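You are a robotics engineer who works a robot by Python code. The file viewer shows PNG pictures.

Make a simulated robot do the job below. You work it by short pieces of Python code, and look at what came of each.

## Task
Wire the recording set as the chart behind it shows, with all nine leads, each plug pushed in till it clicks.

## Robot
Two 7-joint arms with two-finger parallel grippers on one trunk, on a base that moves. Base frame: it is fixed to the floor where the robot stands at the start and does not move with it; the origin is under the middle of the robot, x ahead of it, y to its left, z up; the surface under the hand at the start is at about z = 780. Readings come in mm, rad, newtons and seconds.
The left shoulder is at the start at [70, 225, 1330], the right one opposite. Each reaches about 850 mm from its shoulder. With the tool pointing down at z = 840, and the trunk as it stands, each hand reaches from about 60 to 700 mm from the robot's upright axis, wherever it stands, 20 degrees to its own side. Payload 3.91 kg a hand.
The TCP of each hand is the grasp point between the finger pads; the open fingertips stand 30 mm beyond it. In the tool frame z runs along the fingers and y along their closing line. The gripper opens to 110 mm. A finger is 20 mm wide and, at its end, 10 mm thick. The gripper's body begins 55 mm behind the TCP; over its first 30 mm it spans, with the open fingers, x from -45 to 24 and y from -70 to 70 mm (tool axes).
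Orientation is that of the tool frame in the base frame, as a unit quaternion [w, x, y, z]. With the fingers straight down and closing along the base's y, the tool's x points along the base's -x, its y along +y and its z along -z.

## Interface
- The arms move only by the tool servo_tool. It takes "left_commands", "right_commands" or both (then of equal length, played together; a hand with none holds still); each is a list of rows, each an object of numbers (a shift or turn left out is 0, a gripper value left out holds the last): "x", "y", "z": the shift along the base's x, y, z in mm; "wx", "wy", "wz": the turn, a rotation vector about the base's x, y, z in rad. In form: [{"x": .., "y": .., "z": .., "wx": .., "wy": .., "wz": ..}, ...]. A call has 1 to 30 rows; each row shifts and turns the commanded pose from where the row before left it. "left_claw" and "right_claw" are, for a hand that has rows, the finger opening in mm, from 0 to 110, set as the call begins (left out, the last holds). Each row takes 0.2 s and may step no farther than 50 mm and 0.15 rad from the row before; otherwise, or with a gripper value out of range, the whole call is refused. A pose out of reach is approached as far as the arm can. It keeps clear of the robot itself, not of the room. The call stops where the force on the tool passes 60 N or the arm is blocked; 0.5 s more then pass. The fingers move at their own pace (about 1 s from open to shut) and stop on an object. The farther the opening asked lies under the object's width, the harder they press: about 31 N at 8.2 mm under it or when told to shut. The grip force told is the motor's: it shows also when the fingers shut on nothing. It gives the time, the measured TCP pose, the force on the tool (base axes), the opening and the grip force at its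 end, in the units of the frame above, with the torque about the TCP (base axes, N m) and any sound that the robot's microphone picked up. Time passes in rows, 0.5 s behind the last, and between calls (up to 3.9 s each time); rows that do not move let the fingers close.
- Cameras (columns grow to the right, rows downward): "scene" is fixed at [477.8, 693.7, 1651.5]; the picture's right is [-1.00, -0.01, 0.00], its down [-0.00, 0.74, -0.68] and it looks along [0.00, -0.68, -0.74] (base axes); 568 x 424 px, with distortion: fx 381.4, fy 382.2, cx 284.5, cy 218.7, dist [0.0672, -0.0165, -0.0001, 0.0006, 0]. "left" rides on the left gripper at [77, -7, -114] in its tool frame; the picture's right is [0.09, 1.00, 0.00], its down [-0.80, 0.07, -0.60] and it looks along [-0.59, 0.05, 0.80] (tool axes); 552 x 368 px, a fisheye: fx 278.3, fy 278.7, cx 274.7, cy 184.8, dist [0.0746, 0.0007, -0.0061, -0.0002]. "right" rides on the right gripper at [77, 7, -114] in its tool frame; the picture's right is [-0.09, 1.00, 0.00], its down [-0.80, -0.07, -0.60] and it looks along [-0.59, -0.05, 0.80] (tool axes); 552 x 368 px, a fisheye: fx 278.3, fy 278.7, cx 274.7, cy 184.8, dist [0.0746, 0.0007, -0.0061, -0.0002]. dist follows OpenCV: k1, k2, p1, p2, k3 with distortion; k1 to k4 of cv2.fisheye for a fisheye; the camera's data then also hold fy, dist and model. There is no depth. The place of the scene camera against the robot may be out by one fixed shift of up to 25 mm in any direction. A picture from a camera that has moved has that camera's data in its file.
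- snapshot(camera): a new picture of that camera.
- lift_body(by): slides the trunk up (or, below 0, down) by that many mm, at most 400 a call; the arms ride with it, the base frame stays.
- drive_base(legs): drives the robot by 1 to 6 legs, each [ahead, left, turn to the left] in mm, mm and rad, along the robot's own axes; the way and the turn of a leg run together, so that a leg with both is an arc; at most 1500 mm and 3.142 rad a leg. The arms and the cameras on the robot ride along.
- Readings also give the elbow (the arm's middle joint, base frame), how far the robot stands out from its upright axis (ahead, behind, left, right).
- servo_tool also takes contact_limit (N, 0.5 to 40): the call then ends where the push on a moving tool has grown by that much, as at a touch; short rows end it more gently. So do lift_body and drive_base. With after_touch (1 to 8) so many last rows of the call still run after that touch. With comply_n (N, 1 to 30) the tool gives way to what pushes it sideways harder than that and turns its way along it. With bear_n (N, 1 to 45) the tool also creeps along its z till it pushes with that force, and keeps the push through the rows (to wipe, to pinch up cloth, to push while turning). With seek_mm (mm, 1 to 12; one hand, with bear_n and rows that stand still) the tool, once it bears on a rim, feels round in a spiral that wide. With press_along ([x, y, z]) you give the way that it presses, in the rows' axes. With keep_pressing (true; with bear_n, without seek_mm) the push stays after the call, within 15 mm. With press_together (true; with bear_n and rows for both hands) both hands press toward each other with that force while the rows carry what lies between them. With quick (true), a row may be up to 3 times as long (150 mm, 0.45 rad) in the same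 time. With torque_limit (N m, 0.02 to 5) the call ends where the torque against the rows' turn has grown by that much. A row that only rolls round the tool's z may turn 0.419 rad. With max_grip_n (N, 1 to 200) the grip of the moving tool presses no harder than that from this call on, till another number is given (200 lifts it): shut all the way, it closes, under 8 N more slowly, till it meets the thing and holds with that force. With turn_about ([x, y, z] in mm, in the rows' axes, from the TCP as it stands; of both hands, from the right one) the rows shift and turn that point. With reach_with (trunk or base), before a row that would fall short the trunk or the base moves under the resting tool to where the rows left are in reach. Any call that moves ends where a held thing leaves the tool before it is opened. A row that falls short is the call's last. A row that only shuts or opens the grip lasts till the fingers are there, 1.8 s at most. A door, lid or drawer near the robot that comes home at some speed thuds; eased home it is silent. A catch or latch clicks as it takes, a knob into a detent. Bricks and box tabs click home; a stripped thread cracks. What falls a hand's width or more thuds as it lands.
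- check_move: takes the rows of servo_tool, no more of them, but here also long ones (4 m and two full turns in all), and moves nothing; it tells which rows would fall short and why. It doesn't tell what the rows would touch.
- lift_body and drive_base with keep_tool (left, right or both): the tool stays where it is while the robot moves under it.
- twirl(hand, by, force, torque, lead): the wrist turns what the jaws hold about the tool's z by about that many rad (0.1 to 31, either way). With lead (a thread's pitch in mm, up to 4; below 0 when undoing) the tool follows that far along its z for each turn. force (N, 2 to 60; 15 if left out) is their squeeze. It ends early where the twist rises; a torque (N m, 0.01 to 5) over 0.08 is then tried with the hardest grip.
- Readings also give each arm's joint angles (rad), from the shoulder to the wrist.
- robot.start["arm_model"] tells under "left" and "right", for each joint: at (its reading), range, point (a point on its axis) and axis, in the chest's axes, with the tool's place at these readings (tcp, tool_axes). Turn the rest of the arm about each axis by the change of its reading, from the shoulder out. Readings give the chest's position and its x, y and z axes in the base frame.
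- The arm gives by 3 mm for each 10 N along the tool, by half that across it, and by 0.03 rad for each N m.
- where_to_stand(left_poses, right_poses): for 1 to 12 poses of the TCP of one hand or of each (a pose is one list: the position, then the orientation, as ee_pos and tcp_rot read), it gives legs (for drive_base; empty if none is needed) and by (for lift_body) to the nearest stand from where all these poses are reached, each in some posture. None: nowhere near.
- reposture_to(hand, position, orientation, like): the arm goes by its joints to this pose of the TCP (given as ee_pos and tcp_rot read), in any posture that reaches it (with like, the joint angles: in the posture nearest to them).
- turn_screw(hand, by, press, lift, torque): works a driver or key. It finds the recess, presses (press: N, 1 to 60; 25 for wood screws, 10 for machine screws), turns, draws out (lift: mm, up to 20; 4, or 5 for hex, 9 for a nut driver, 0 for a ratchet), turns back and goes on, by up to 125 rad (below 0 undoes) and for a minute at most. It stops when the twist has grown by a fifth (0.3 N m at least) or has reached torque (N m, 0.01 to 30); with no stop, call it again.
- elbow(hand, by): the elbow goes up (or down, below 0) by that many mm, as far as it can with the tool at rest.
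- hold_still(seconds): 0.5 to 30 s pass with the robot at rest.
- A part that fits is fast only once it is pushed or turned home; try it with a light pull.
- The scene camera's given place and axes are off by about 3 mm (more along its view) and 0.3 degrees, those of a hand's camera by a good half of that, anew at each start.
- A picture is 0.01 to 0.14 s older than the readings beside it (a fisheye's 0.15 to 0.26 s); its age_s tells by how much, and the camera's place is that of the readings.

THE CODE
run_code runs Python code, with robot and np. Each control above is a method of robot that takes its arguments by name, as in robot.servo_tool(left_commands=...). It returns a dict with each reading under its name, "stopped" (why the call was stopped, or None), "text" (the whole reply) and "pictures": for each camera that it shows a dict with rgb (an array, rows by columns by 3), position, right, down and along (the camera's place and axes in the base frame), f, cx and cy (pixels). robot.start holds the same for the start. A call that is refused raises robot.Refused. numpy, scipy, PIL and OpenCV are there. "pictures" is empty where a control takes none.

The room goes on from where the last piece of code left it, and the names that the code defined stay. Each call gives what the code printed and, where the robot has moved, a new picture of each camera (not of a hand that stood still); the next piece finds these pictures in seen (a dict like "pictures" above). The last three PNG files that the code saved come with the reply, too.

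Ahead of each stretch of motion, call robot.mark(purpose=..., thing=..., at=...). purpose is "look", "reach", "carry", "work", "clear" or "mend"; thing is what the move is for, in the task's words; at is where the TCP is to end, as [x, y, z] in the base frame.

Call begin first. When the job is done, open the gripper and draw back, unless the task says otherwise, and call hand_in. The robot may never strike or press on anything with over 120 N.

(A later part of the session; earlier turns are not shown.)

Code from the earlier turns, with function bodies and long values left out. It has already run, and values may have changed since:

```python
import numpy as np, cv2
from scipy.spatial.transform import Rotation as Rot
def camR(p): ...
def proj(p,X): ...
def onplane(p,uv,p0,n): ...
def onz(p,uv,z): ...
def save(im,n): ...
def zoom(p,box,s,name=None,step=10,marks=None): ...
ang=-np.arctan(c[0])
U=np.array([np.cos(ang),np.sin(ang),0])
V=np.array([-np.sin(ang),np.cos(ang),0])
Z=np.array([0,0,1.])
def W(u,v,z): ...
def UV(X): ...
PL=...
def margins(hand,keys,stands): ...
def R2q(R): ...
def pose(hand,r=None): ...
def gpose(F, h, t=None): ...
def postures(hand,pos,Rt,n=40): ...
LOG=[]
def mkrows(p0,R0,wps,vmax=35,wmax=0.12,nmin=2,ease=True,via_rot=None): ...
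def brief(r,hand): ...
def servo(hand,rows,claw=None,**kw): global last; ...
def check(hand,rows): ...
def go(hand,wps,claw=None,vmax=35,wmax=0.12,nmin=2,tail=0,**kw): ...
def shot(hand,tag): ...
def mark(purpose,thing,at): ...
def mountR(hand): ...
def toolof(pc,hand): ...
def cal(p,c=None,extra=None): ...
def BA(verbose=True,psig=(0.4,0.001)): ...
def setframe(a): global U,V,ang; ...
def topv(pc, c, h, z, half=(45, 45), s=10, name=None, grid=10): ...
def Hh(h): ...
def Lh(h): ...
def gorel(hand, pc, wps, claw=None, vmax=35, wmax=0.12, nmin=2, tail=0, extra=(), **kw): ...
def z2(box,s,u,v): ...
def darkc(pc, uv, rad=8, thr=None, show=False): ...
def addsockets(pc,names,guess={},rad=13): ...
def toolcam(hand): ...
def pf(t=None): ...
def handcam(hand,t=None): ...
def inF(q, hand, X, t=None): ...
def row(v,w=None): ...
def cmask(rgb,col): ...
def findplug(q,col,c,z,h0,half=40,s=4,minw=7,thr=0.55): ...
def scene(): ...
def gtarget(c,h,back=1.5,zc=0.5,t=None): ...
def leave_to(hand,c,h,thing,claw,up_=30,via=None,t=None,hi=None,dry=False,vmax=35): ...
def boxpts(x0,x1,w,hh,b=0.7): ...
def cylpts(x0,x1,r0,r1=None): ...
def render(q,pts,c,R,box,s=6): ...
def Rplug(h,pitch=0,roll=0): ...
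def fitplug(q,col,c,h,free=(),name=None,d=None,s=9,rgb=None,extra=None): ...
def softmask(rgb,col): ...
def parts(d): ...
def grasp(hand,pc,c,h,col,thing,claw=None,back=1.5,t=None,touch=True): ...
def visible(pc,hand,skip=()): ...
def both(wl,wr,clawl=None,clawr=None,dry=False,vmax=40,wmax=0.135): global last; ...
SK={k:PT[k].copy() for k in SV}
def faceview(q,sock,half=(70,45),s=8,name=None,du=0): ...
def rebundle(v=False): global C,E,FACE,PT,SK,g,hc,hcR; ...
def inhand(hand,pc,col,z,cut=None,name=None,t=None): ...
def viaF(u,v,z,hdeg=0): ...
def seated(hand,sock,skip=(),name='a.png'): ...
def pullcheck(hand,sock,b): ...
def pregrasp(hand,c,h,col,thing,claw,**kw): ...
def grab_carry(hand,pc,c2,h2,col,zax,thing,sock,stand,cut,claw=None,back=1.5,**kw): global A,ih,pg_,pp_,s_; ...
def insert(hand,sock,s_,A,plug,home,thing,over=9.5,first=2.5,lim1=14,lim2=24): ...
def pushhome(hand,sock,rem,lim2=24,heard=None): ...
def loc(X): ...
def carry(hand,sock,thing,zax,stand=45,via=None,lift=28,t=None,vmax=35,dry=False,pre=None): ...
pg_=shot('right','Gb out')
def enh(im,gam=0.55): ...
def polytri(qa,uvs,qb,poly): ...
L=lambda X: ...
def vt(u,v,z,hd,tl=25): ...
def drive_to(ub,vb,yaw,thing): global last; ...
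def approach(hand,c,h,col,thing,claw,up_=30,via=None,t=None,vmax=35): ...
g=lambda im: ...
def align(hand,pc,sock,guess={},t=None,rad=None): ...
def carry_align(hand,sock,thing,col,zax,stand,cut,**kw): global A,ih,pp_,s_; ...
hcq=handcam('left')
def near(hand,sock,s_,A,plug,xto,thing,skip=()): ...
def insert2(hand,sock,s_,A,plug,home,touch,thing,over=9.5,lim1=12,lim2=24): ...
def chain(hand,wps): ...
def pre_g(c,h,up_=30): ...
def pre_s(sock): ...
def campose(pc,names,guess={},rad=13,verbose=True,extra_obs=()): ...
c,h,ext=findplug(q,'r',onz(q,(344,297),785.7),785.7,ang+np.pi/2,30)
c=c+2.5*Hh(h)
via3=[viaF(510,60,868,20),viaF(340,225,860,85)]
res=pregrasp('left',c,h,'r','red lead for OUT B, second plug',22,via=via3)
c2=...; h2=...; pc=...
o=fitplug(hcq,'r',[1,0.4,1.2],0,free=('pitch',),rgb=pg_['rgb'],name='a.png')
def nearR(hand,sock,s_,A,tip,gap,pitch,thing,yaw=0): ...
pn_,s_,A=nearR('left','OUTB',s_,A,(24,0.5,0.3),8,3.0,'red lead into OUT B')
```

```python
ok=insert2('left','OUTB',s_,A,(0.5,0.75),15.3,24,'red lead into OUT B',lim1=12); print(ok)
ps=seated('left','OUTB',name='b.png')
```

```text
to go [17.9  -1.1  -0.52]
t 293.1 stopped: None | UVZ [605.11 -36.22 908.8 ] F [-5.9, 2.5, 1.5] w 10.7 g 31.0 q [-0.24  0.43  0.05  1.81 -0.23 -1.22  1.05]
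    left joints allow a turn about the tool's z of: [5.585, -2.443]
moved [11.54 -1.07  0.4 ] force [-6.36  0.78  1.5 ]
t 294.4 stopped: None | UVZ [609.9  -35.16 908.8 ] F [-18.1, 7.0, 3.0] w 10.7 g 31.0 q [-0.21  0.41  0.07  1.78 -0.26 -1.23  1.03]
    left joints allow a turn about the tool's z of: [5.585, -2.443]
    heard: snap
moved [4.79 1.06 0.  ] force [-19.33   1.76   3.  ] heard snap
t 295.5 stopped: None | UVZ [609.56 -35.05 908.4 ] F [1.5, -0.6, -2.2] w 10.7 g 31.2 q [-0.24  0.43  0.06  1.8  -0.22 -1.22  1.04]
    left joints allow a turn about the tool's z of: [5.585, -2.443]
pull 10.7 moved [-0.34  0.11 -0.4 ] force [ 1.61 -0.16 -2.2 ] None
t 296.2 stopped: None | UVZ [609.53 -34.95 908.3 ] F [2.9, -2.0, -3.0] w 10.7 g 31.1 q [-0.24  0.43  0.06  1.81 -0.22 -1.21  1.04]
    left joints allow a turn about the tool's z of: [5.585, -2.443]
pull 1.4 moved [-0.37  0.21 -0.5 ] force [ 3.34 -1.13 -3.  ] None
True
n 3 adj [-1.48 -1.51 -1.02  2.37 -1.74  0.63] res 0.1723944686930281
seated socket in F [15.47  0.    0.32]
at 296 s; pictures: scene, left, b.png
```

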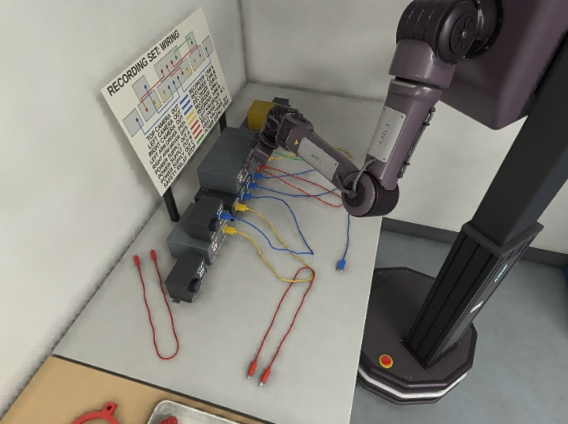

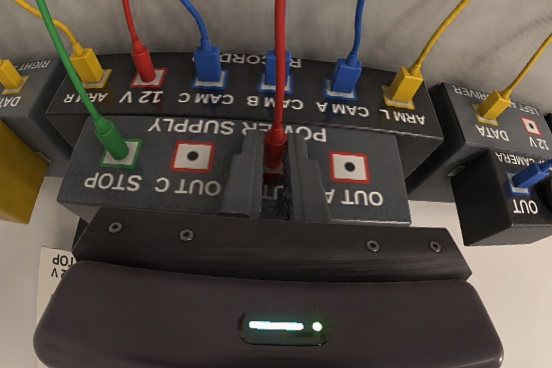

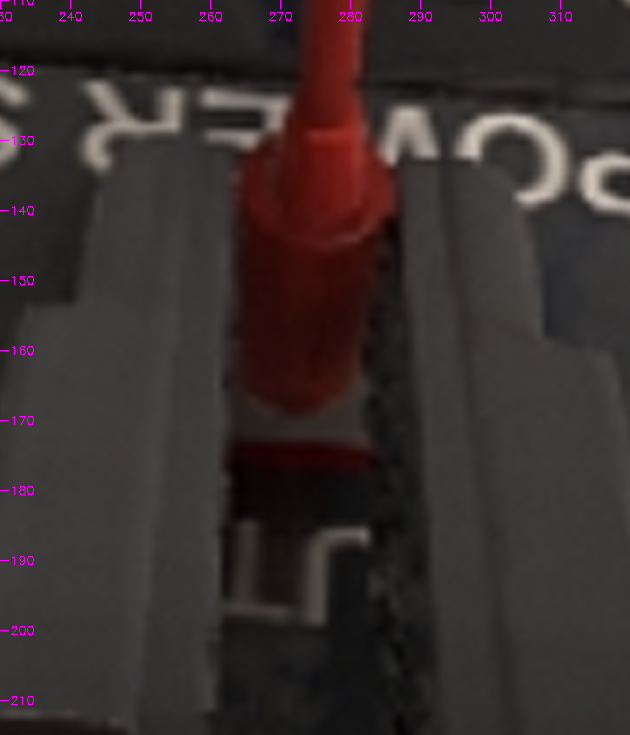

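```python
PL['R2a2']=(420,400,88); PL['B1b']=(294,167,88)
keys=['R2b','OUTC','R2a2','RD12','B1b','LCAM','R1a','LD12','R1b','OUTA']; print(keys)
st=[(18.6,-36.7,-40,cz) for cz in (1373,1340,1310,1280,1250,1220,1190)]
for s,m in zip(st,margins('left',keys,st)): print(s,m.round(2))
q=scene()
cb2,hb2,ext=findplug(q,'r',W(402,507,785.7),785.7,ang+np.pi/2,22); print(UV(cb2),np.degrees(hb2-ang),np.round(ext,1)); cb2=cb2+2.5*Hh(hb2)
v1=[viaF(520,150,925,20),viaF(430,430,865,78)]
print(chain('left',[viaF(590,-36,910)]+v1+pre_g(cb2,hb2)+[viaF(440,380,900,55),viaF(490,120,940,15)]+pre_s('OUTC')))
print(chain('left',[viaF(590,-36,910)]+v1+pre_g(W(420,400,785),hb2)+[viaF(450,280,900,55),viaF(490,50,940,15),viaF(520,-250,900,0)]+pre_s('RD12')))
topv(q,W(450,-60,783),ang,783,half=(400,250),s=1.6,name='b.png',grid=50)
```

```text
['R2b', 'OUTC', 'R2a2', 'RD12', 'B1b', 'LCAM', 'R1a', 'LD12', 'R1b', 'OUTA']
(18.6, -36.7, -40, 1373) [ 0.5   0.49  0.6   0.24  0.29  0.74 -1.    0.6  -1.    0.39]
(18.6, -36.7, -40, 1340) [ 0.52  0.41  0.49  0.43  0.17  0.64 -1.    0.55 -1.    0.34]
(18.6, -36.7, -40, 1310) [ 0.53  0.35  0.39  0.47  0.06  0.55 -1.    0.48 -1.    0.27]
(18.6, -36.7, -40, 1280) [ 0.52  0.28  0.3   0.49 -0.04  0.48 -1.    0.42  0.1   0.21]
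(18.6, -36.7, -40, 1250) [ 0.44  0.22  0.26  0.5  -0.15  0.42 -1.    0.33  0.17  0.16]
(18.6, -36.7, -40, 1220) [ 0.4   0.17  0.18  0.49 -0.26  0.38 -1.    0.26  0.23  0.12]
(18.6, -36.7, -40, 1190) [ 0.35  0.13  0.11  0.43 -1.    0.32  0.02  0.2   0.31  0.04]
[400.53 505.98 785.7 ] 80.55149500210807 [-16.3  14.7  -5.9   5.8]
every row is in reach
every row is in reach
at 296 s; pictures: scene, b.png
```

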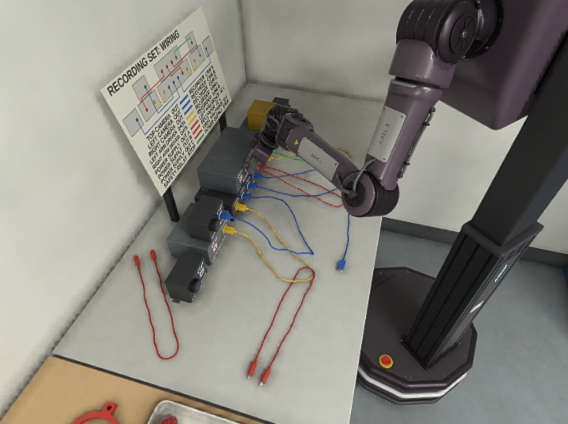

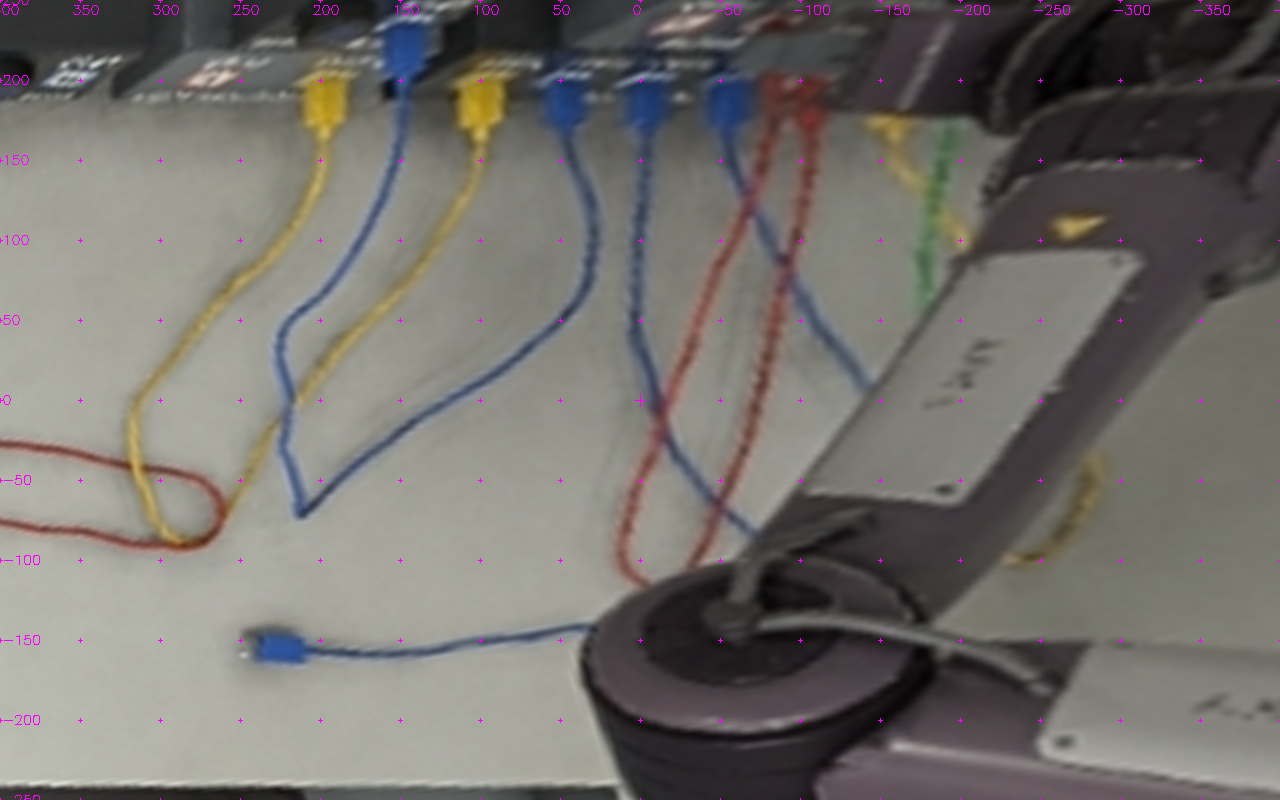

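```python
res=pregrasp('left',cb2,hb2,'r','red lead for OUT C, first plug',20,via=v1)
if res: pc,c2,h2=res
```

```text
19 every row is in reach
t 297.9 stopped: None | UVZ [609.88 -35.06 908.9 ] F [-0.7, 0.7, 0.4] w 20.0 g 0.1 q [-0.24  0.43  0.06  1.8  -0.23 -1.21  1.04]
    left joints allow a turn about the tool's z of: [5.585, -2.443]
t 302.7 stopped: None | UVZ [393.78 481.97 837.4 ] F [0.4, 1.1, 1.2] w 20.0 g 0.1 q [-0.56 -0.01  1.3   1.5  -0.36 -1.    1.26]
    left joints allow a turn about the tool's z of: [5.411, -4.363]
   miss [-2.75  0.02 -1.7 ] [-4.73 -4.51 -6.42]
fit -0.3 1.1 0.1 27.4 11.4 0.067
at 303 s; pictures: scene, left, a.png
```

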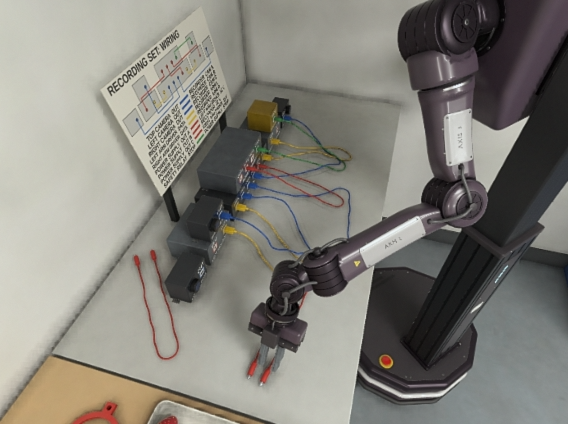

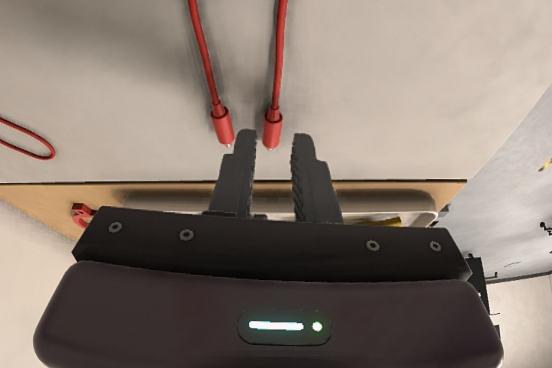

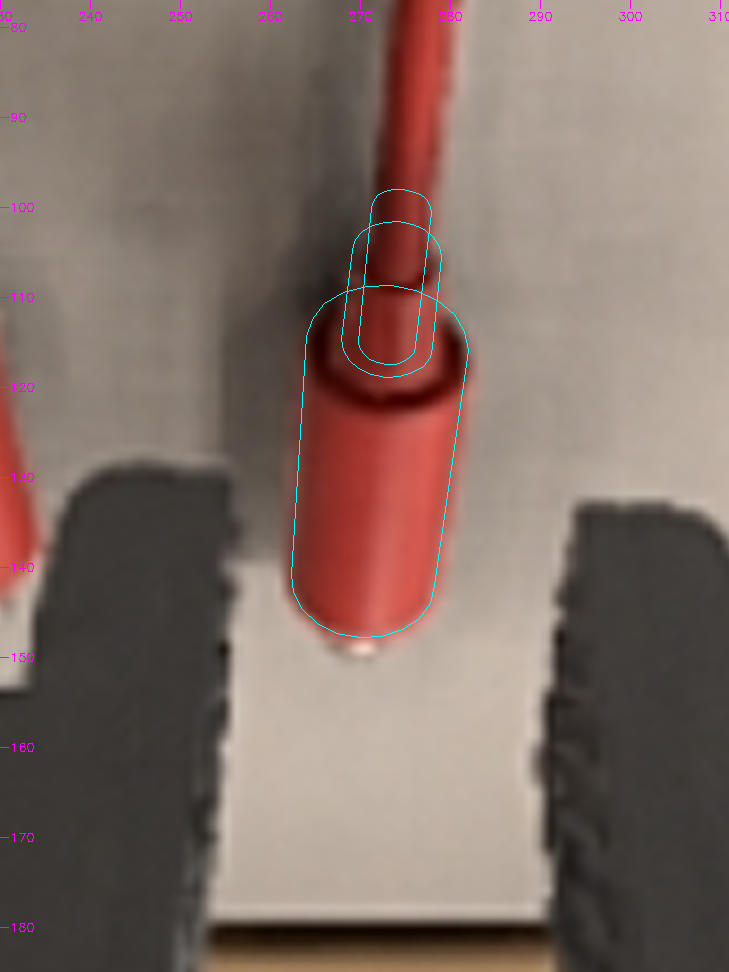

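```python
grab_carry('left',pc,c2,h2,'r',0.7,'red lead for OUT C, first plug','OUTC',46,169,lift=45,via=[viaF(430,380,900,55),viaF(485,120,945,15),viaF(540,-60,918,0)])
```

```text
t 305.9 stopped: stopped in row 11 (left hand): the force on the tool changed by as much as was asked; the commanded pose now lies on the row's line, as far along as the tool got | UVZ [397.64 493.58 810.4 ] F [-0.2, -0.1, 0.0] w 20.1 g 0.1 q [-0.55  0.05  1.25  1.36 -0.29 -0.94  1.24]
    left joints allow a turn about the tool's z of: [5.411, -4.189]
    stopped in row 11 (left hand): the force on the tool changed by as much as was asked; the commanded pose now lies on the row's line, as far along as the tool got
corner z 779.0
t 306.9 stopped: None | UVZ [397.85 493.22 810.4 ] F [0.2, -0.9, 0.1] w 10.9 g 30.9 q [-0.55  0.05  1.25  1.36 -0.29 -0.94  1.24]
    left joints allow a turn about the tool's z of: [5.411, -4.189]
in hand red lead for OUT C, first plug grip [3.27 0.4  0.7 ] 0.8 0.126
22 every row is in reach
t 312.6 stopped: None | UVZ [579.06 -84.84 908.4 ] F [-0.4, 0.3, -0.8] w 10.9 g 30.9 q [-0.14  0.48 -0.1   1.8  -0.44 -1.3   1.38]
    left joints allow a turn about the tool's z of: [5.76, -3.316]
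   miss [-0.63  1.36 -1.04] [4.1  2.14 1.52]
n 3 adj [ 0.41 -1.46 -0.69  2.52 -0.81 -1.88] res 0.1761889144241593
socket in F [47.44 -1.01  1.56] direct [47.43 -2.12  1.46] True U in F [100.    -0.18   0.55] Z in F [ -0.55   0.06 100.  ]
in hand OUTC pre [3.   0.62 0.7 ] 0.4 0.126
at 313 s; pictures: scene, left, b.png
```

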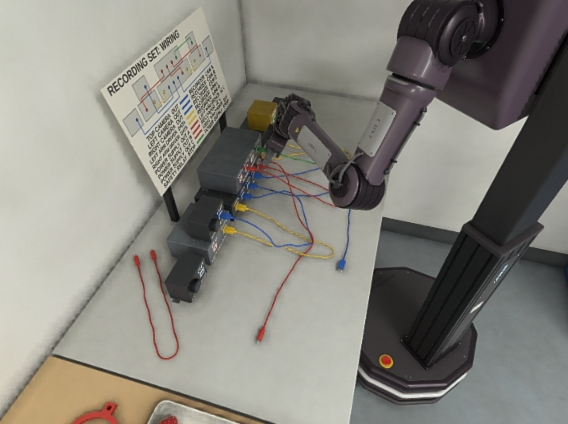

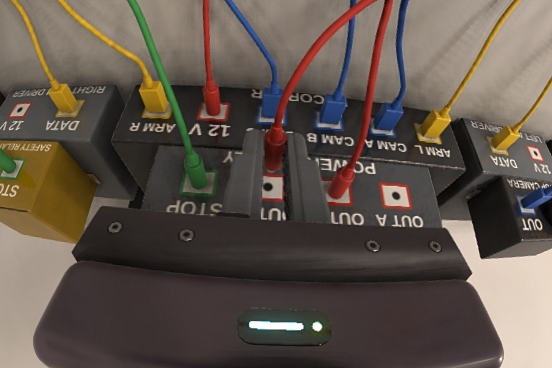

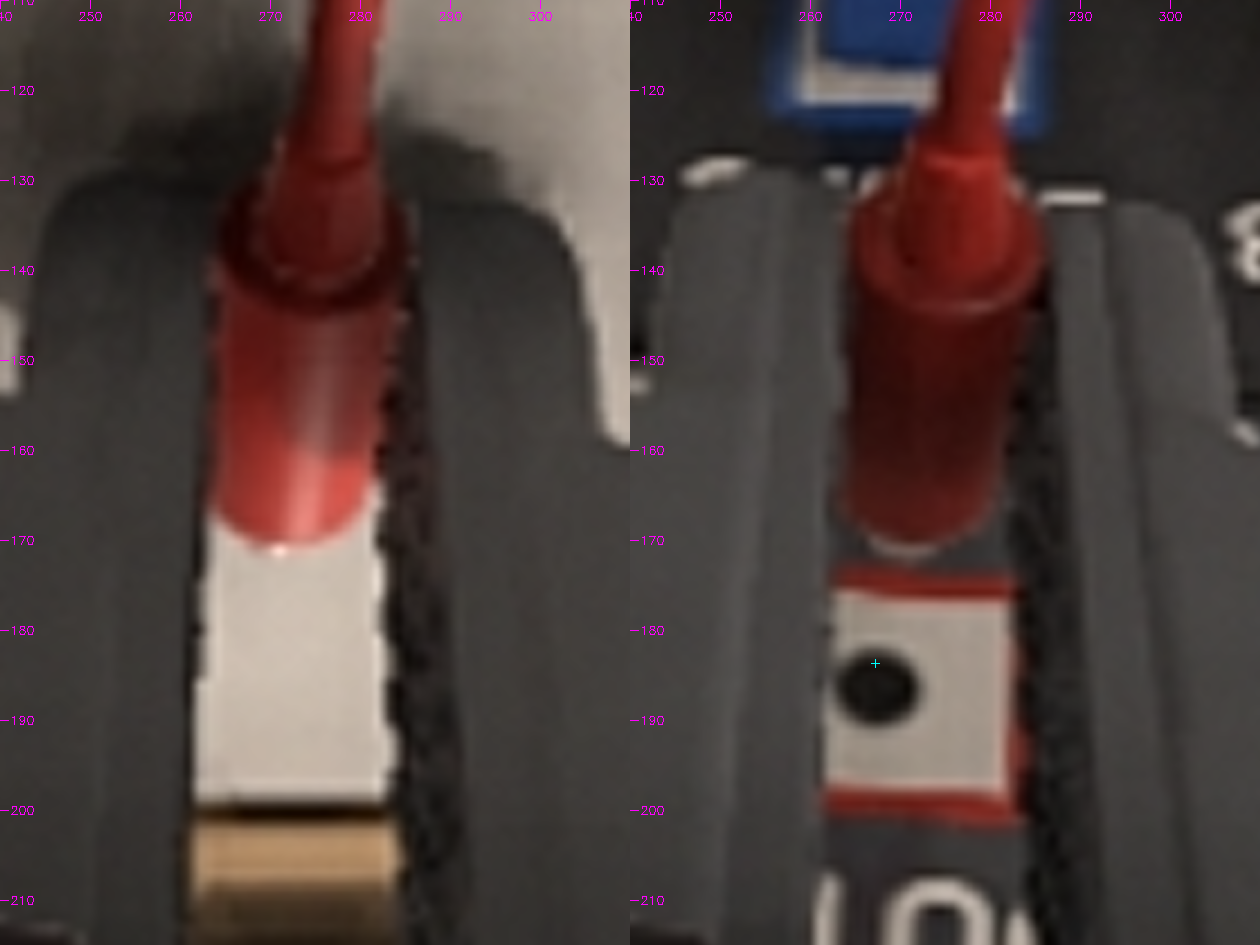

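```python
pn_,s_,A=nearR('left','OUTC',s_,A,(26,0.4,0.9),7,0.0,'red lead into OUT C')
```

```text
to go [14.44 -1.37  0.54]
t 313.6 stopped: None | UVZ [593.8  -85.83 911.3 ] F [0.7, -0.6, 0.6] w 10.9 g 31.9 q [-0.1   0.47 -0.07  1.76 -0.46 -1.3   1.36]
    left joints allow a turn about the tool's z of: [5.76, -3.316]
n 2 adj [ 0.33 -0.36 -1.06  1.28 -0.78 -0.03] res 0.05196451186995077
socket in F [32.92 -0.16 -1.11] direct [32.93  0.26 -2.76] 106.78125 True aim [32.92  0.39  0.93] U in F [100.    -0.2    0.47]
at 314 s; pictures: scene, left, b.png
```

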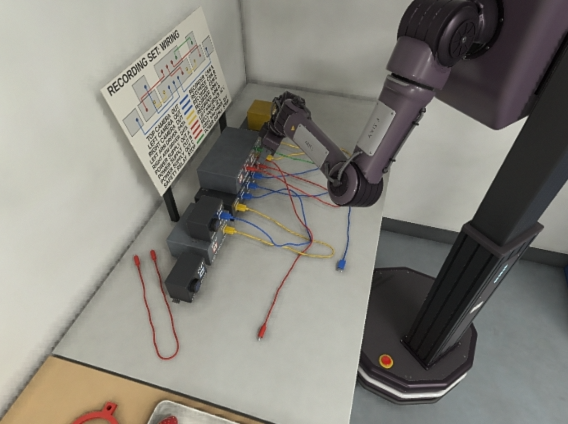

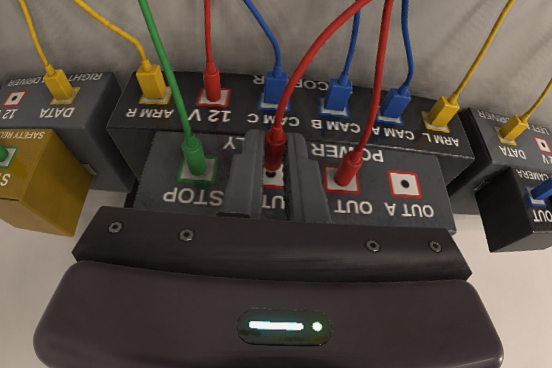

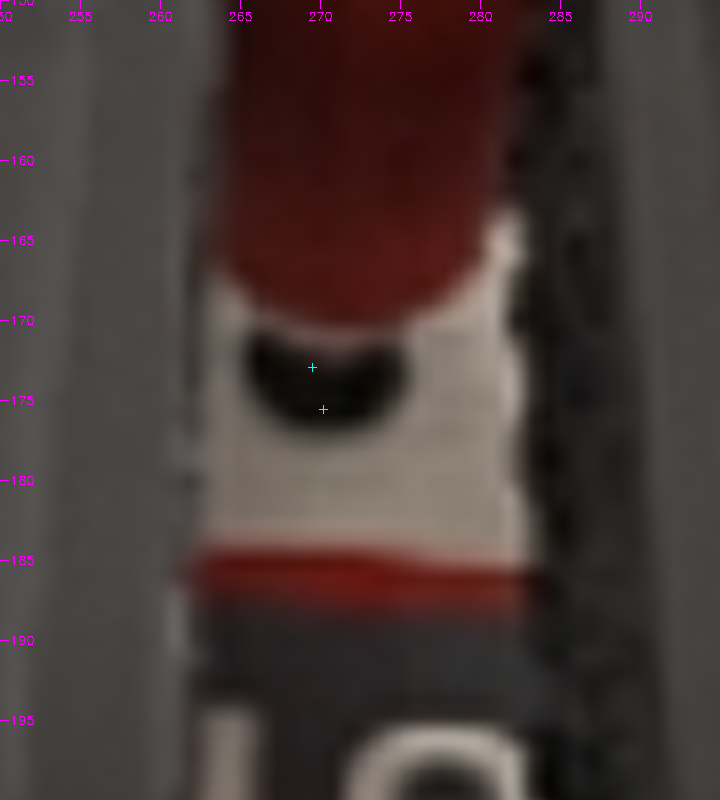

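```python
sd=onplane(hcq,(270.3,172.9),s_,A@U); print(sd)
ok=insert2('left','OUTC',sd,A,(0.4,0.9),17.2,26,'red lead into OUT C',lim1=12); print(ok)
ps=seated('left','OUTC',name='b.png')
```

```text
[32.92  0.37 -1.16]
to go [15.71 -0.   -2.13]
t 314.9 stopped: None | UVZ [604.76 -85.61 909.1 ] F [-5.4, 3.8, 1.8] w 10.9 g 31.1 q [-0.07  0.46 -0.06  1.72 -0.47 -1.29  1.34]
    left joints allow a turn about the tool's z of: [5.76, -3.316]
moved [10.96  0.22 -2.2 ] force [-6.24  2.17  1.8 ]
t 316.2 stopped: None | UVZ [610.42 -85.76 909.6 ] F [-17.1, 8.3, 1.0] w 10.8 g 30.9 q [-0.04  0.44 -0.04  1.68 -0.5  -1.29  1.32]
    left joints allow a turn about the tool's z of: [5.76, -3.316]
    heard: snap
moved [ 5.66 -0.15  0.5 ] force [-18.72   3.28   1.  ] heard snap
t 317.3 stopped: None | UVZ [610.01 -85.78 909.3 ] F [1.0, 2.2, 0.0] w 10.8 g 31.0 q [-0.06  0.46 -0.06  1.71 -0.46 -1.29  1.33]
    left joints allow a turn about the tool's z of: [5.76, -3.316]
pull 10.5 moved [-0.41 -0.01 -0.3 ] force [0.36 2.39 0.  ] None
t 318.0 stopped: None | UVZ [609.95 -85.58 909.2 ] F [3.7, -0.6, -1.4] w 10.8 g 30.8 q [-0.07  0.46 -0.06  1.71 -0.46 -1.28  1.34]
    left joints allow a turn about the tool's z of: [5.76, -3.316]
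pull 2.2 moved [-0.47  0.18 -0.4 ] force [ 3.72  0.44 -1.4 ] None
True
n 1 adj [ 0.33 -0.28 -0.19  0.5   0.75 -0.24] res 0.016338781416322945
seated socket in F [16.63 -0.24  1.17]
at 318 s; pictures: scene, left, b.png
```

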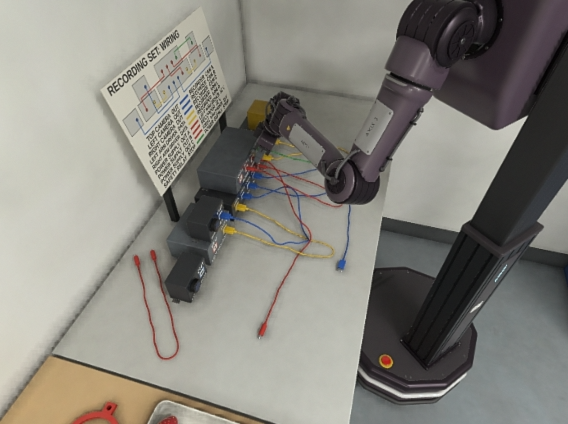

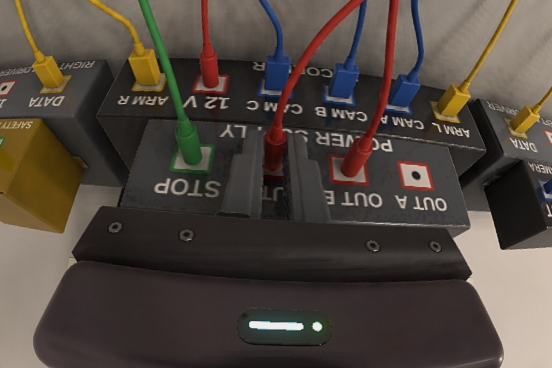

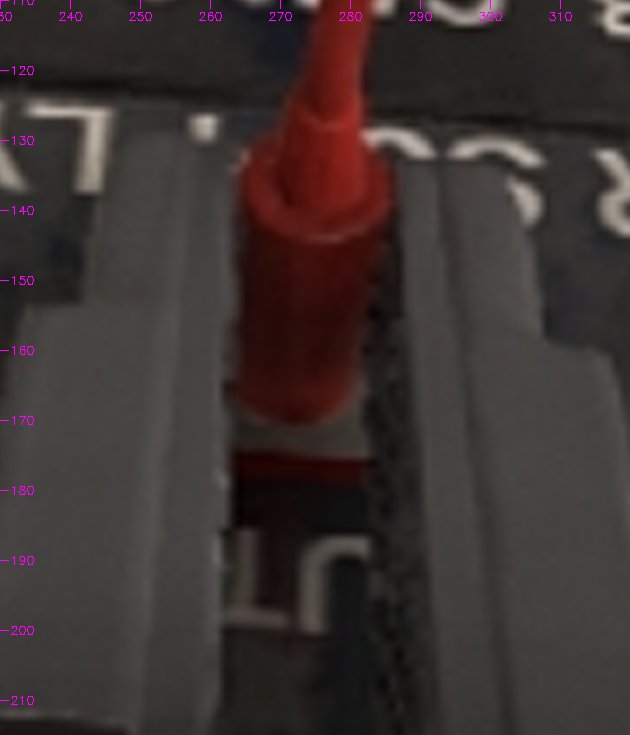

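```python
q=scene()
topv(q,W(450,200,783),ang,783,half=(300,200),s=2.1,name='b.png',grid=50)
zoom(q,(230,170,370,300),8,'c.png',10)
c,h,ext=findplug(q,'r',onz(q,(263,329),785.7),785.7,ang+np.pi/2,30); print(UV(c),np.degrees(h-ang),np.round(ext,1)); c=c+2.5*Hh(h)
```

```text
[440.47 406.48 785.7 ] 88.12947684292183 [-16.2  14.7  -6.    5.9]
at 318 s; pictures: b.png, c.png
```

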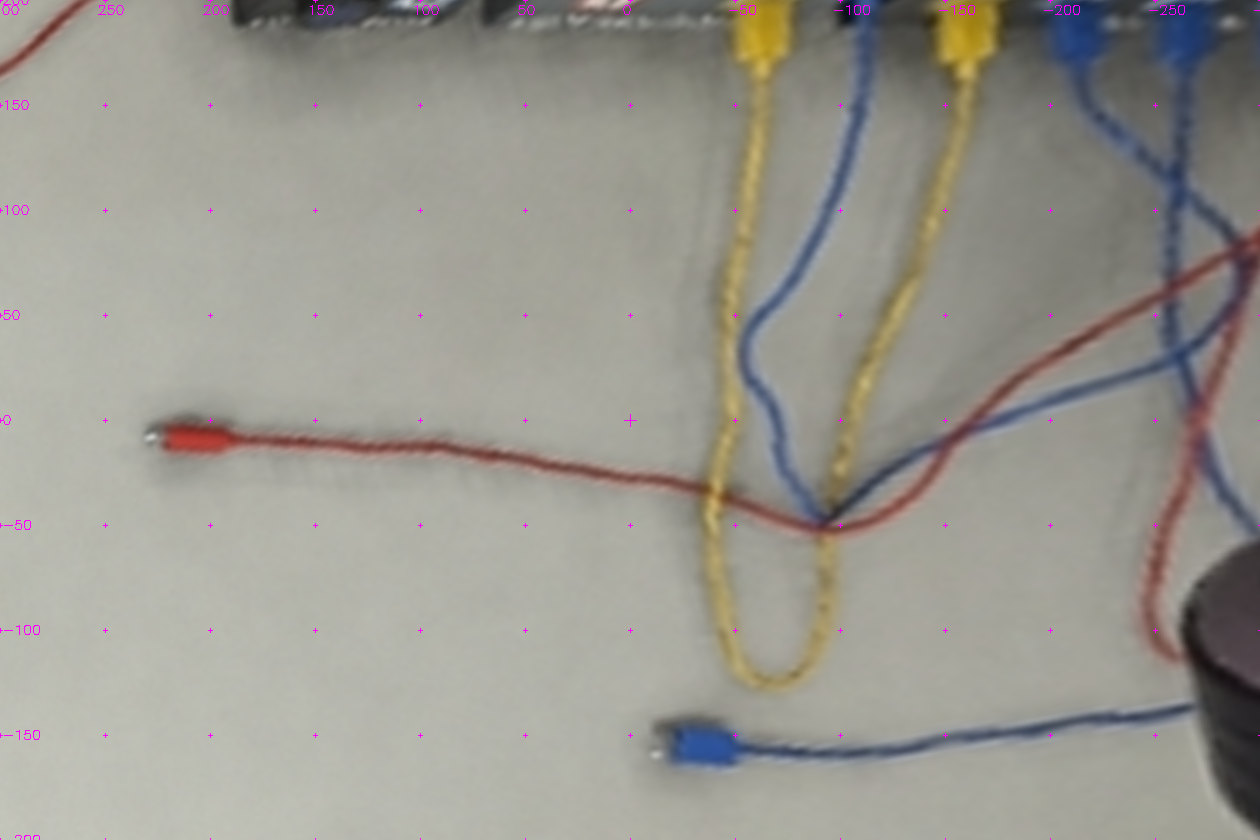

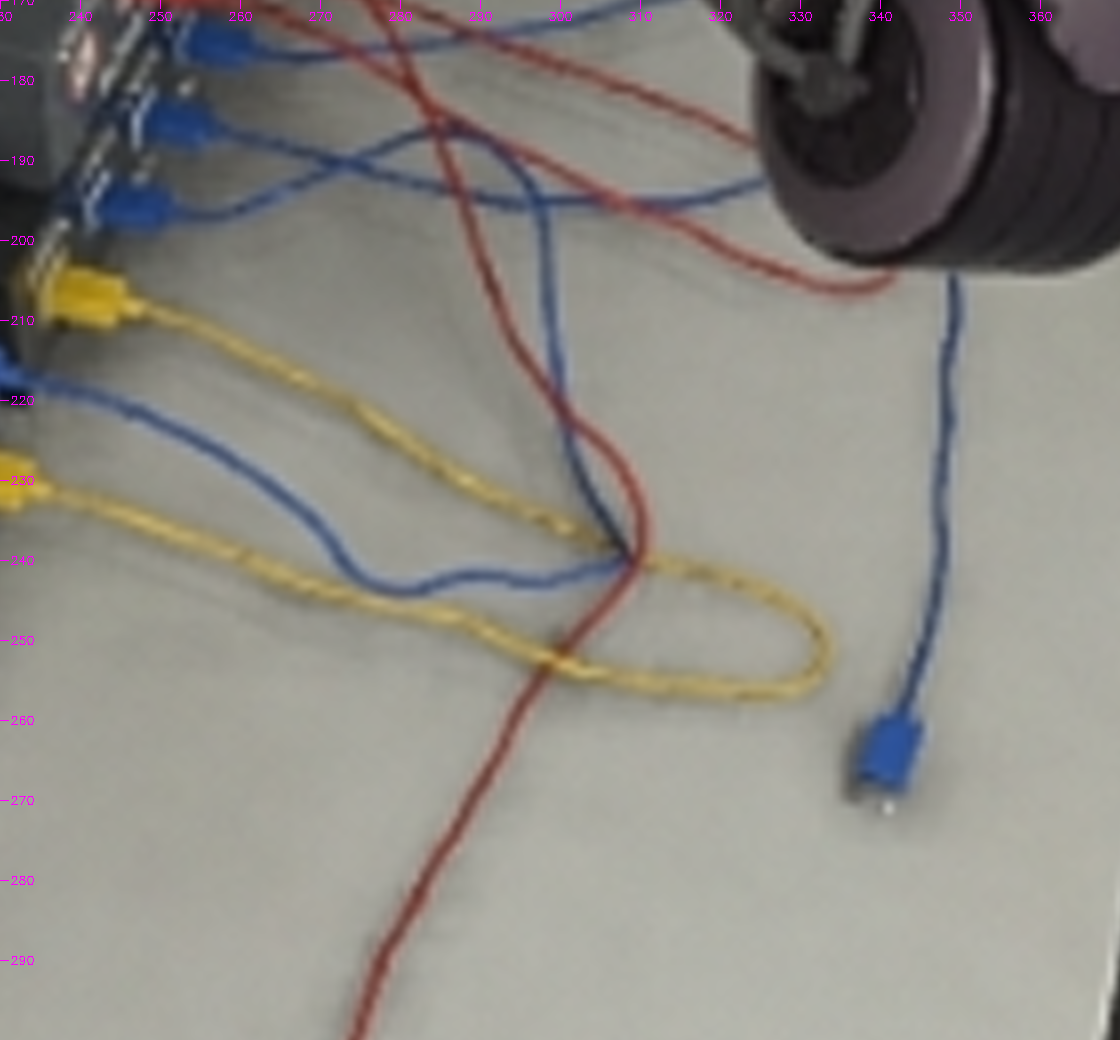

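```python
res=pregrasp('left',c,h,'r','red lead for RIGHT ARM DRIVER 12 V, second plug',22,via=[viaF(520,100,930,20),viaF(460,335,868,80)])
if res: pc,c2,h2=res
q=scene(); zoom(q,(240,95,380,215),8,'b.png',10)
print([(i,p['tag']) for i,p in enumerate(LOG)][-32:])
```

```text
18 every row is in reach
t 319.1 stopped: None | UVZ [607.47 -86.71 910.  ] F [0.4, 0.3, -0.7] w 21.9 g 0.1 q [-0.07  0.46 -0.07  1.72 -0.46 -1.28  1.34]
    left joints allow a turn about the tool's z of: [5.76, -3.316]
t 323.6 stopped: None | UVZ [439.07 381.65 839.2 ] F [-0.6, 0.1, -0.4] w 21.9 g 0.1 q [-0.61  0.04  0.95  1.66 -0.23 -1.21  1.63]
    left joints allow a turn about the tool's z of: [6.109, -4.363]
   miss [-0.6  -0.48  0.1 ] [-3.3   2.22  1.5 ]
fit -0.3 1.3 0.1 27.2 11.5 0.073
[(56, 'TCAM pre'), (57, 'TCAM in'), (58, 'TCAM adj'), (59, 'TCAM adj'), (60, 'TCAM in'), (61, 'red lead for RECORDER 12 V, first plug lo'), (62, 'red lead for RECORDER 12 V, first plug grip'), (63, 'REC12 pre'), (64, 'REC12 near'), (65, 'REC12 in'), (66, 'green lead for POWER SUPPLY STOP, second plug lo'), (67, 'green lead for POWER SUPPLY STOP, second plug grip'), (68, 'PSTOP pre'), (69, 'PSTOP near'), (70, 'PSTOP in'), (71, 'blue lead for CAM B, first plug lo'), (72, 'blue lead for CAM B, first plug grip'), (73, 'CAMB pre'), (74, 'CAMB near'), (75, 'CAMB near'), (76, 'CAMB in'), (77, 'red lead for OUT B, second plug lo'), (78, 'red lead for OUT B, second plug grip'), (79, 'OUTB pre'), (80, 'OUTB near'), (81, 'OUTB in'), (82, 'red lead for OUT C, first plug lo'), (83, 'red lead for OUT C, first plug grip'), (84, 'OUTC pre'), (85, 'OUTC near'), (86, 'OUTC in'), (87, 'red lead for RIGHT ARM DRIVER 12 V, second plug lo')]
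at 324 s; pictures: scene, left, a.png, b.png
```

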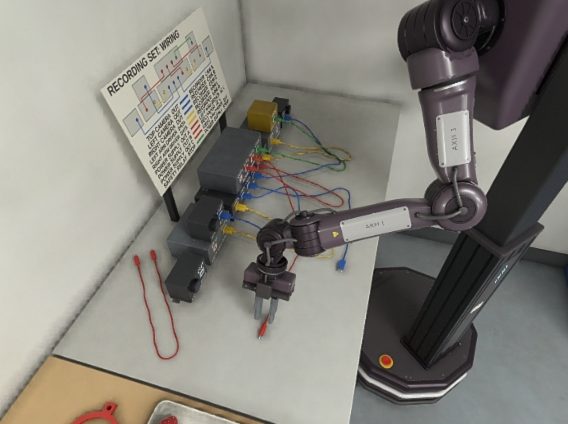

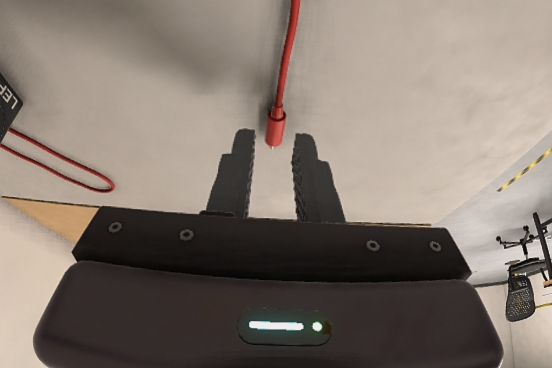

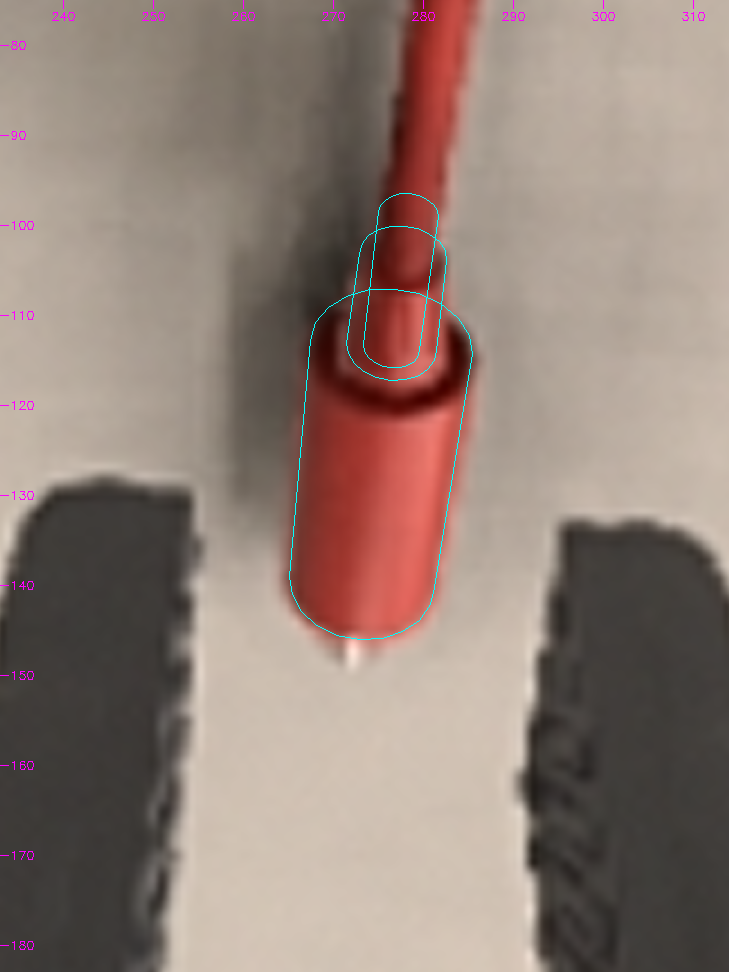

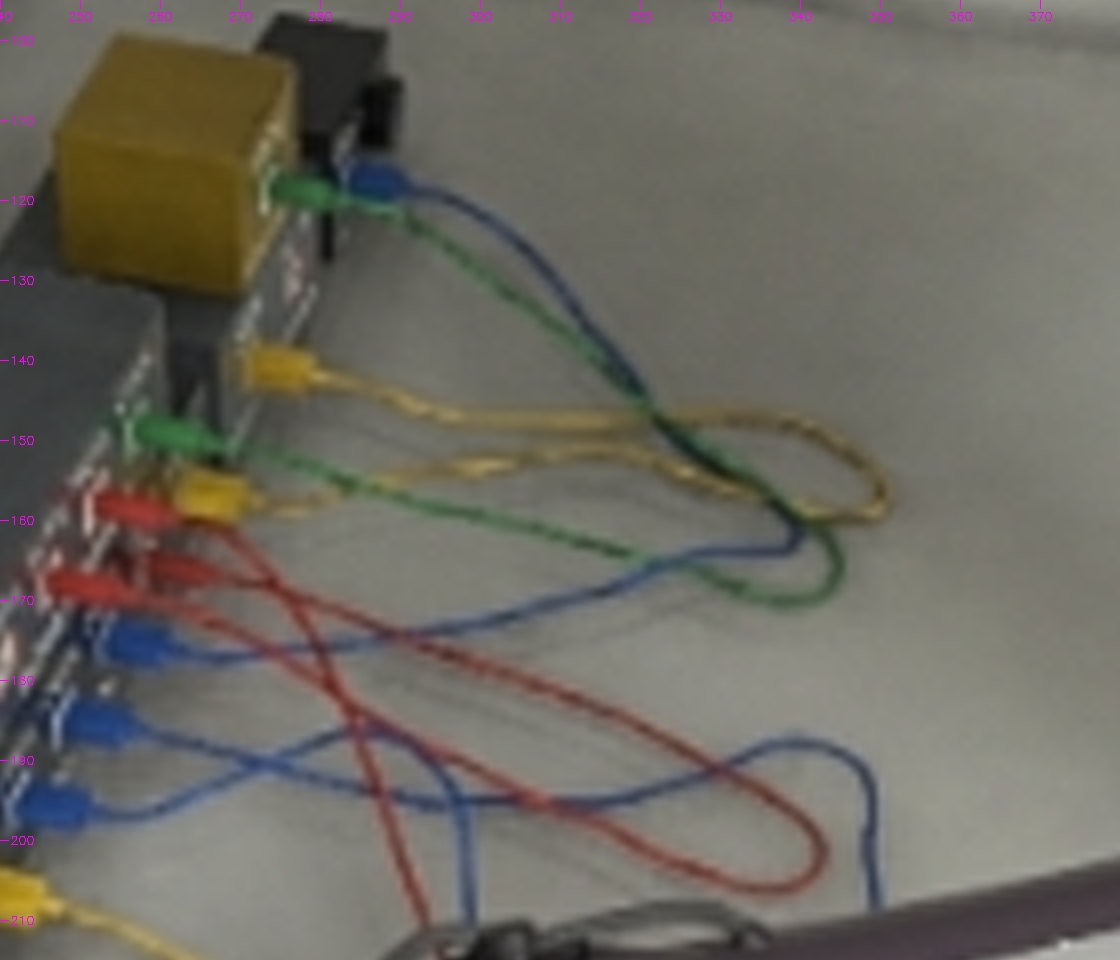

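```python
qh=cal(LOG[68]); zoom(LOG[68],(0,0,160,220),4,'b.png',10)
poly=[(283,120),(290,122),(300,129.5),(310,136),(320,145),(330,153),(340,160)]
# green pixels along the left edge of the picture
rgb=LOG[68]['rgb'].astype(float); gm=rgb[...,1]-np.maximum(rgb[...,0],rgb[...,2])
pts=[]
for v in range(0,150,15):
    r_=gm[v,:50]; 
    if r_.max()>20: w=np.clip(r_-r_.max()*0.5,0,None); pts.append(((w*(np.arange(50)+.5)).sum()/w.sum(),v+.5))
print(pts)
X=polytri(qh,pts,q,poly)
for uv in poly: print(uv,[UV(onplane(q,uv,W(0,v,0),V)).round(0) for v in (-315,-335)],UV(onz(q,uv,785)).round(0))
for uv in [(292,119),(300,121),(306,127),(315,139),(324,149)]: print('blue',uv,UV(onz(q,uv,785)).round(0),UV(onz(q,uv,805)).round(0))
```

```text
[(np.float64(0.765625), 45.5), (np.float64(1.7413793103448276), 60.5), (np.float64(3.303738317757009), 75.5), (np.float64(6.019607843137255), 90.5), (np.float64(9.827044025157234), 105.5), (np.float64(14.787234042553191), 120.5), (np.float64(23.293478260869566), 135.5)]
(np.float64(0.765625), 45.5) [ 544.35 -338.29  835.33] err 0.1 at [300.5  129.83]
(np.float64(1.7413793103448276), 60.5) [ 558.78 -349.85  833.86] err 0.0 at [297.49 127.62]
(np.float64(3.303738317757009), 75.5) [ 569.93 -352.71  838.8 ] err 0.0 at [294.77 125.58]
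(np.float64(6.019607843137255), 90.5) [ 580.35 -352.49  845.35] err 0.0 at [292.06 123.55]
(np.float64(9.827044025157234), 105.5) [ 585.51 -342.58  857.33] err 0.0 at [289.96 121.99]
(np.float64(14.787234042553191), 120.5) [ 576.58 -312.34  880.13] err 0.5 at [289.96 121.99]
(np.float64(23.293478260869566), 135.5) [ 569.08 -285.43  898.06] err 0.4 at [289.96 121.99]
(283, 120) [array([ 603., -315.,  880.]), array([ 609., -335.,  866.])] [ 645. -453.  785.]
(290, 122) [array([ 578., -315.,  876.]), array([ 583., -335.,  862.])] [ 614. -448.  785.]
(300, 129.5) [array([ 541., -315.,  853.]), array([ 546., -335.,  838.])] [ 564. -410.  785.]
(310, 136) [array([ 503., -315.,  833.]), array([ 507., -335.,  818.])] [ 517. -381.  785.]
(320, 145) [array([ 465., -315.,  802.]), array([ 468., -335.,  787.])] [ 468. -337.  785.]
(330, 153) [array([ 425., -315.,  775.]), array([ 428., -335.,  759.])] [ 424. -302.  785.]
(340, 160) [array([ 386., -315.,  751.]), array([ 388., -335.,  735.])] [ 382. -273.  785.]
blue (292, 119) [ 612. -470.  785.] [ 604. -440.  805.]
blue (300, 121) [ 578. -465.  785.] [ 571. -436.  805.]
blue (306, 127) [ 546. -433.  785.] [ 539. -404.  805.]
blue (315, 139) [ 495. -368.  785.] [ 489. -341.  805.]
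blue (324, 149) [ 449. -318.  785.] [ 445. -292.  805.]
at 324 s; pictures: b.png
```

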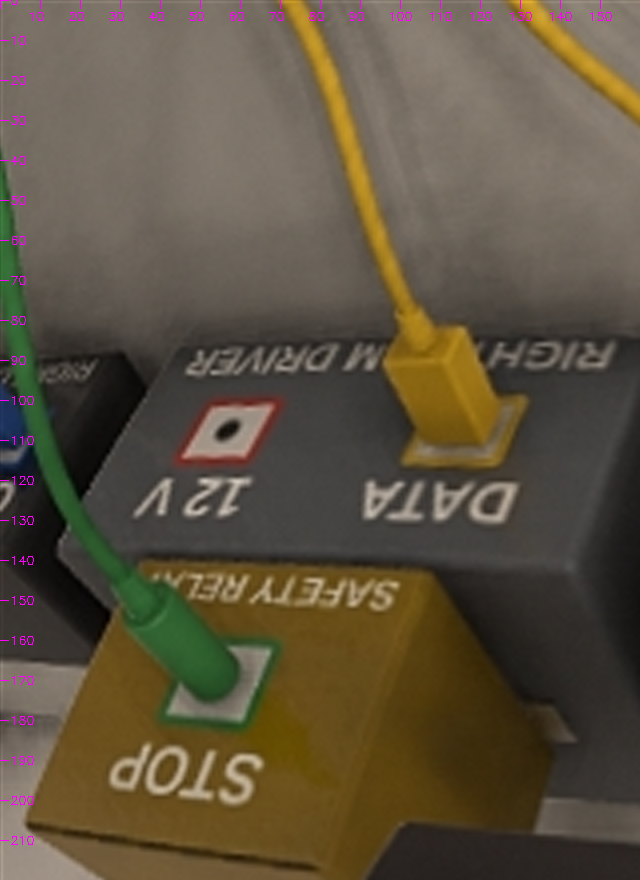

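```python
th_='red lead for RIGHT ARM DRIVER 12 V, second plug'
pg_=grasp('left',pc,c2,h2,'r',th_)
if pg_ is not None:
    ih=inhand('left',pg_,'r',0.7)
    p0,R0=pose('left'); wps=[(p0+[0,0,45],R0),viaF(455,290,900,55),viaF(490,60,950,12),viaF(515,-240,925,0)]
    txt=chain('left',wps+[viaF(530,-362,890),viaF(568,-358,828),viaF(592,-351,812),viaF(630,-351,812)]); print(txt)
    if 'every row' in txt and abs(pg_['w']-11)<1.3:
        mark('carry',th_+' to its socket',wps[-1][0]); r=go('left',wps,vmax=32,wmax=0.135,tail=0)
        pm_=shot('left','R2 mid'); save(np.hstack([zoom(pg_,(240,110,310,215),7),zoom(pm_,(240,110,310,215),7)]),'b.png')
        zoom(scene(),(210,110,380,290),6,'c.png',10)
```

```text
t 326.3 stopped: stopped in row 10 (left hand): the force on the tool changed by as much as was asked; the commanded pose now lies on the row's line, as far along as the tool got | UVZ [437.7  396.65 811.5 ] F [0.3, -0.5, 0.5] w 21.9 g 0.1 q [-0.62  0.09  0.92  1.54 -0.22 -1.12  1.66]
    left joints allow a turn about the tool's z of: [6.283, -4.189]
    stopped in row 10 (left hand): the force on the tool changed by as much as was asked; the commanded pose now lies on the row's line, as far along as the tool got
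corner z 780.1
t 327.3 stopped: None | UVZ [438.69 395.37 812.2 ] F [-0.7, -0.3, -0.6] w 11.0 g 31.1 q [-0.62  0.09  0.92  1.54 -0.22 -1.12  1.66]
    left joints allow a turn about the tool's z of: [6.283, -4.189]
in hand red lead for RIGHT ARM DRIVER 12 V, second plug grip [0.69 0.25 0.7 ] 0.9 0.095
every row is in reach
t 332.7 stopped: None | UVZ [ 500.43 -240.31  950.7 ] F [0.4, 0.1, 0.1] w 11.0 g 30.9 q [ 0.22  0.35 -0.55  1.73 -0.43 -1.59  1.66]
    left joints allow a turn about the tool's z of: [5.411, -2.793]
   miss [-1.89 -0.31 -1.49] [ 1.03 -5.75  1.06]
at 333 s; pictures: scene, left, b.png, c.png
```

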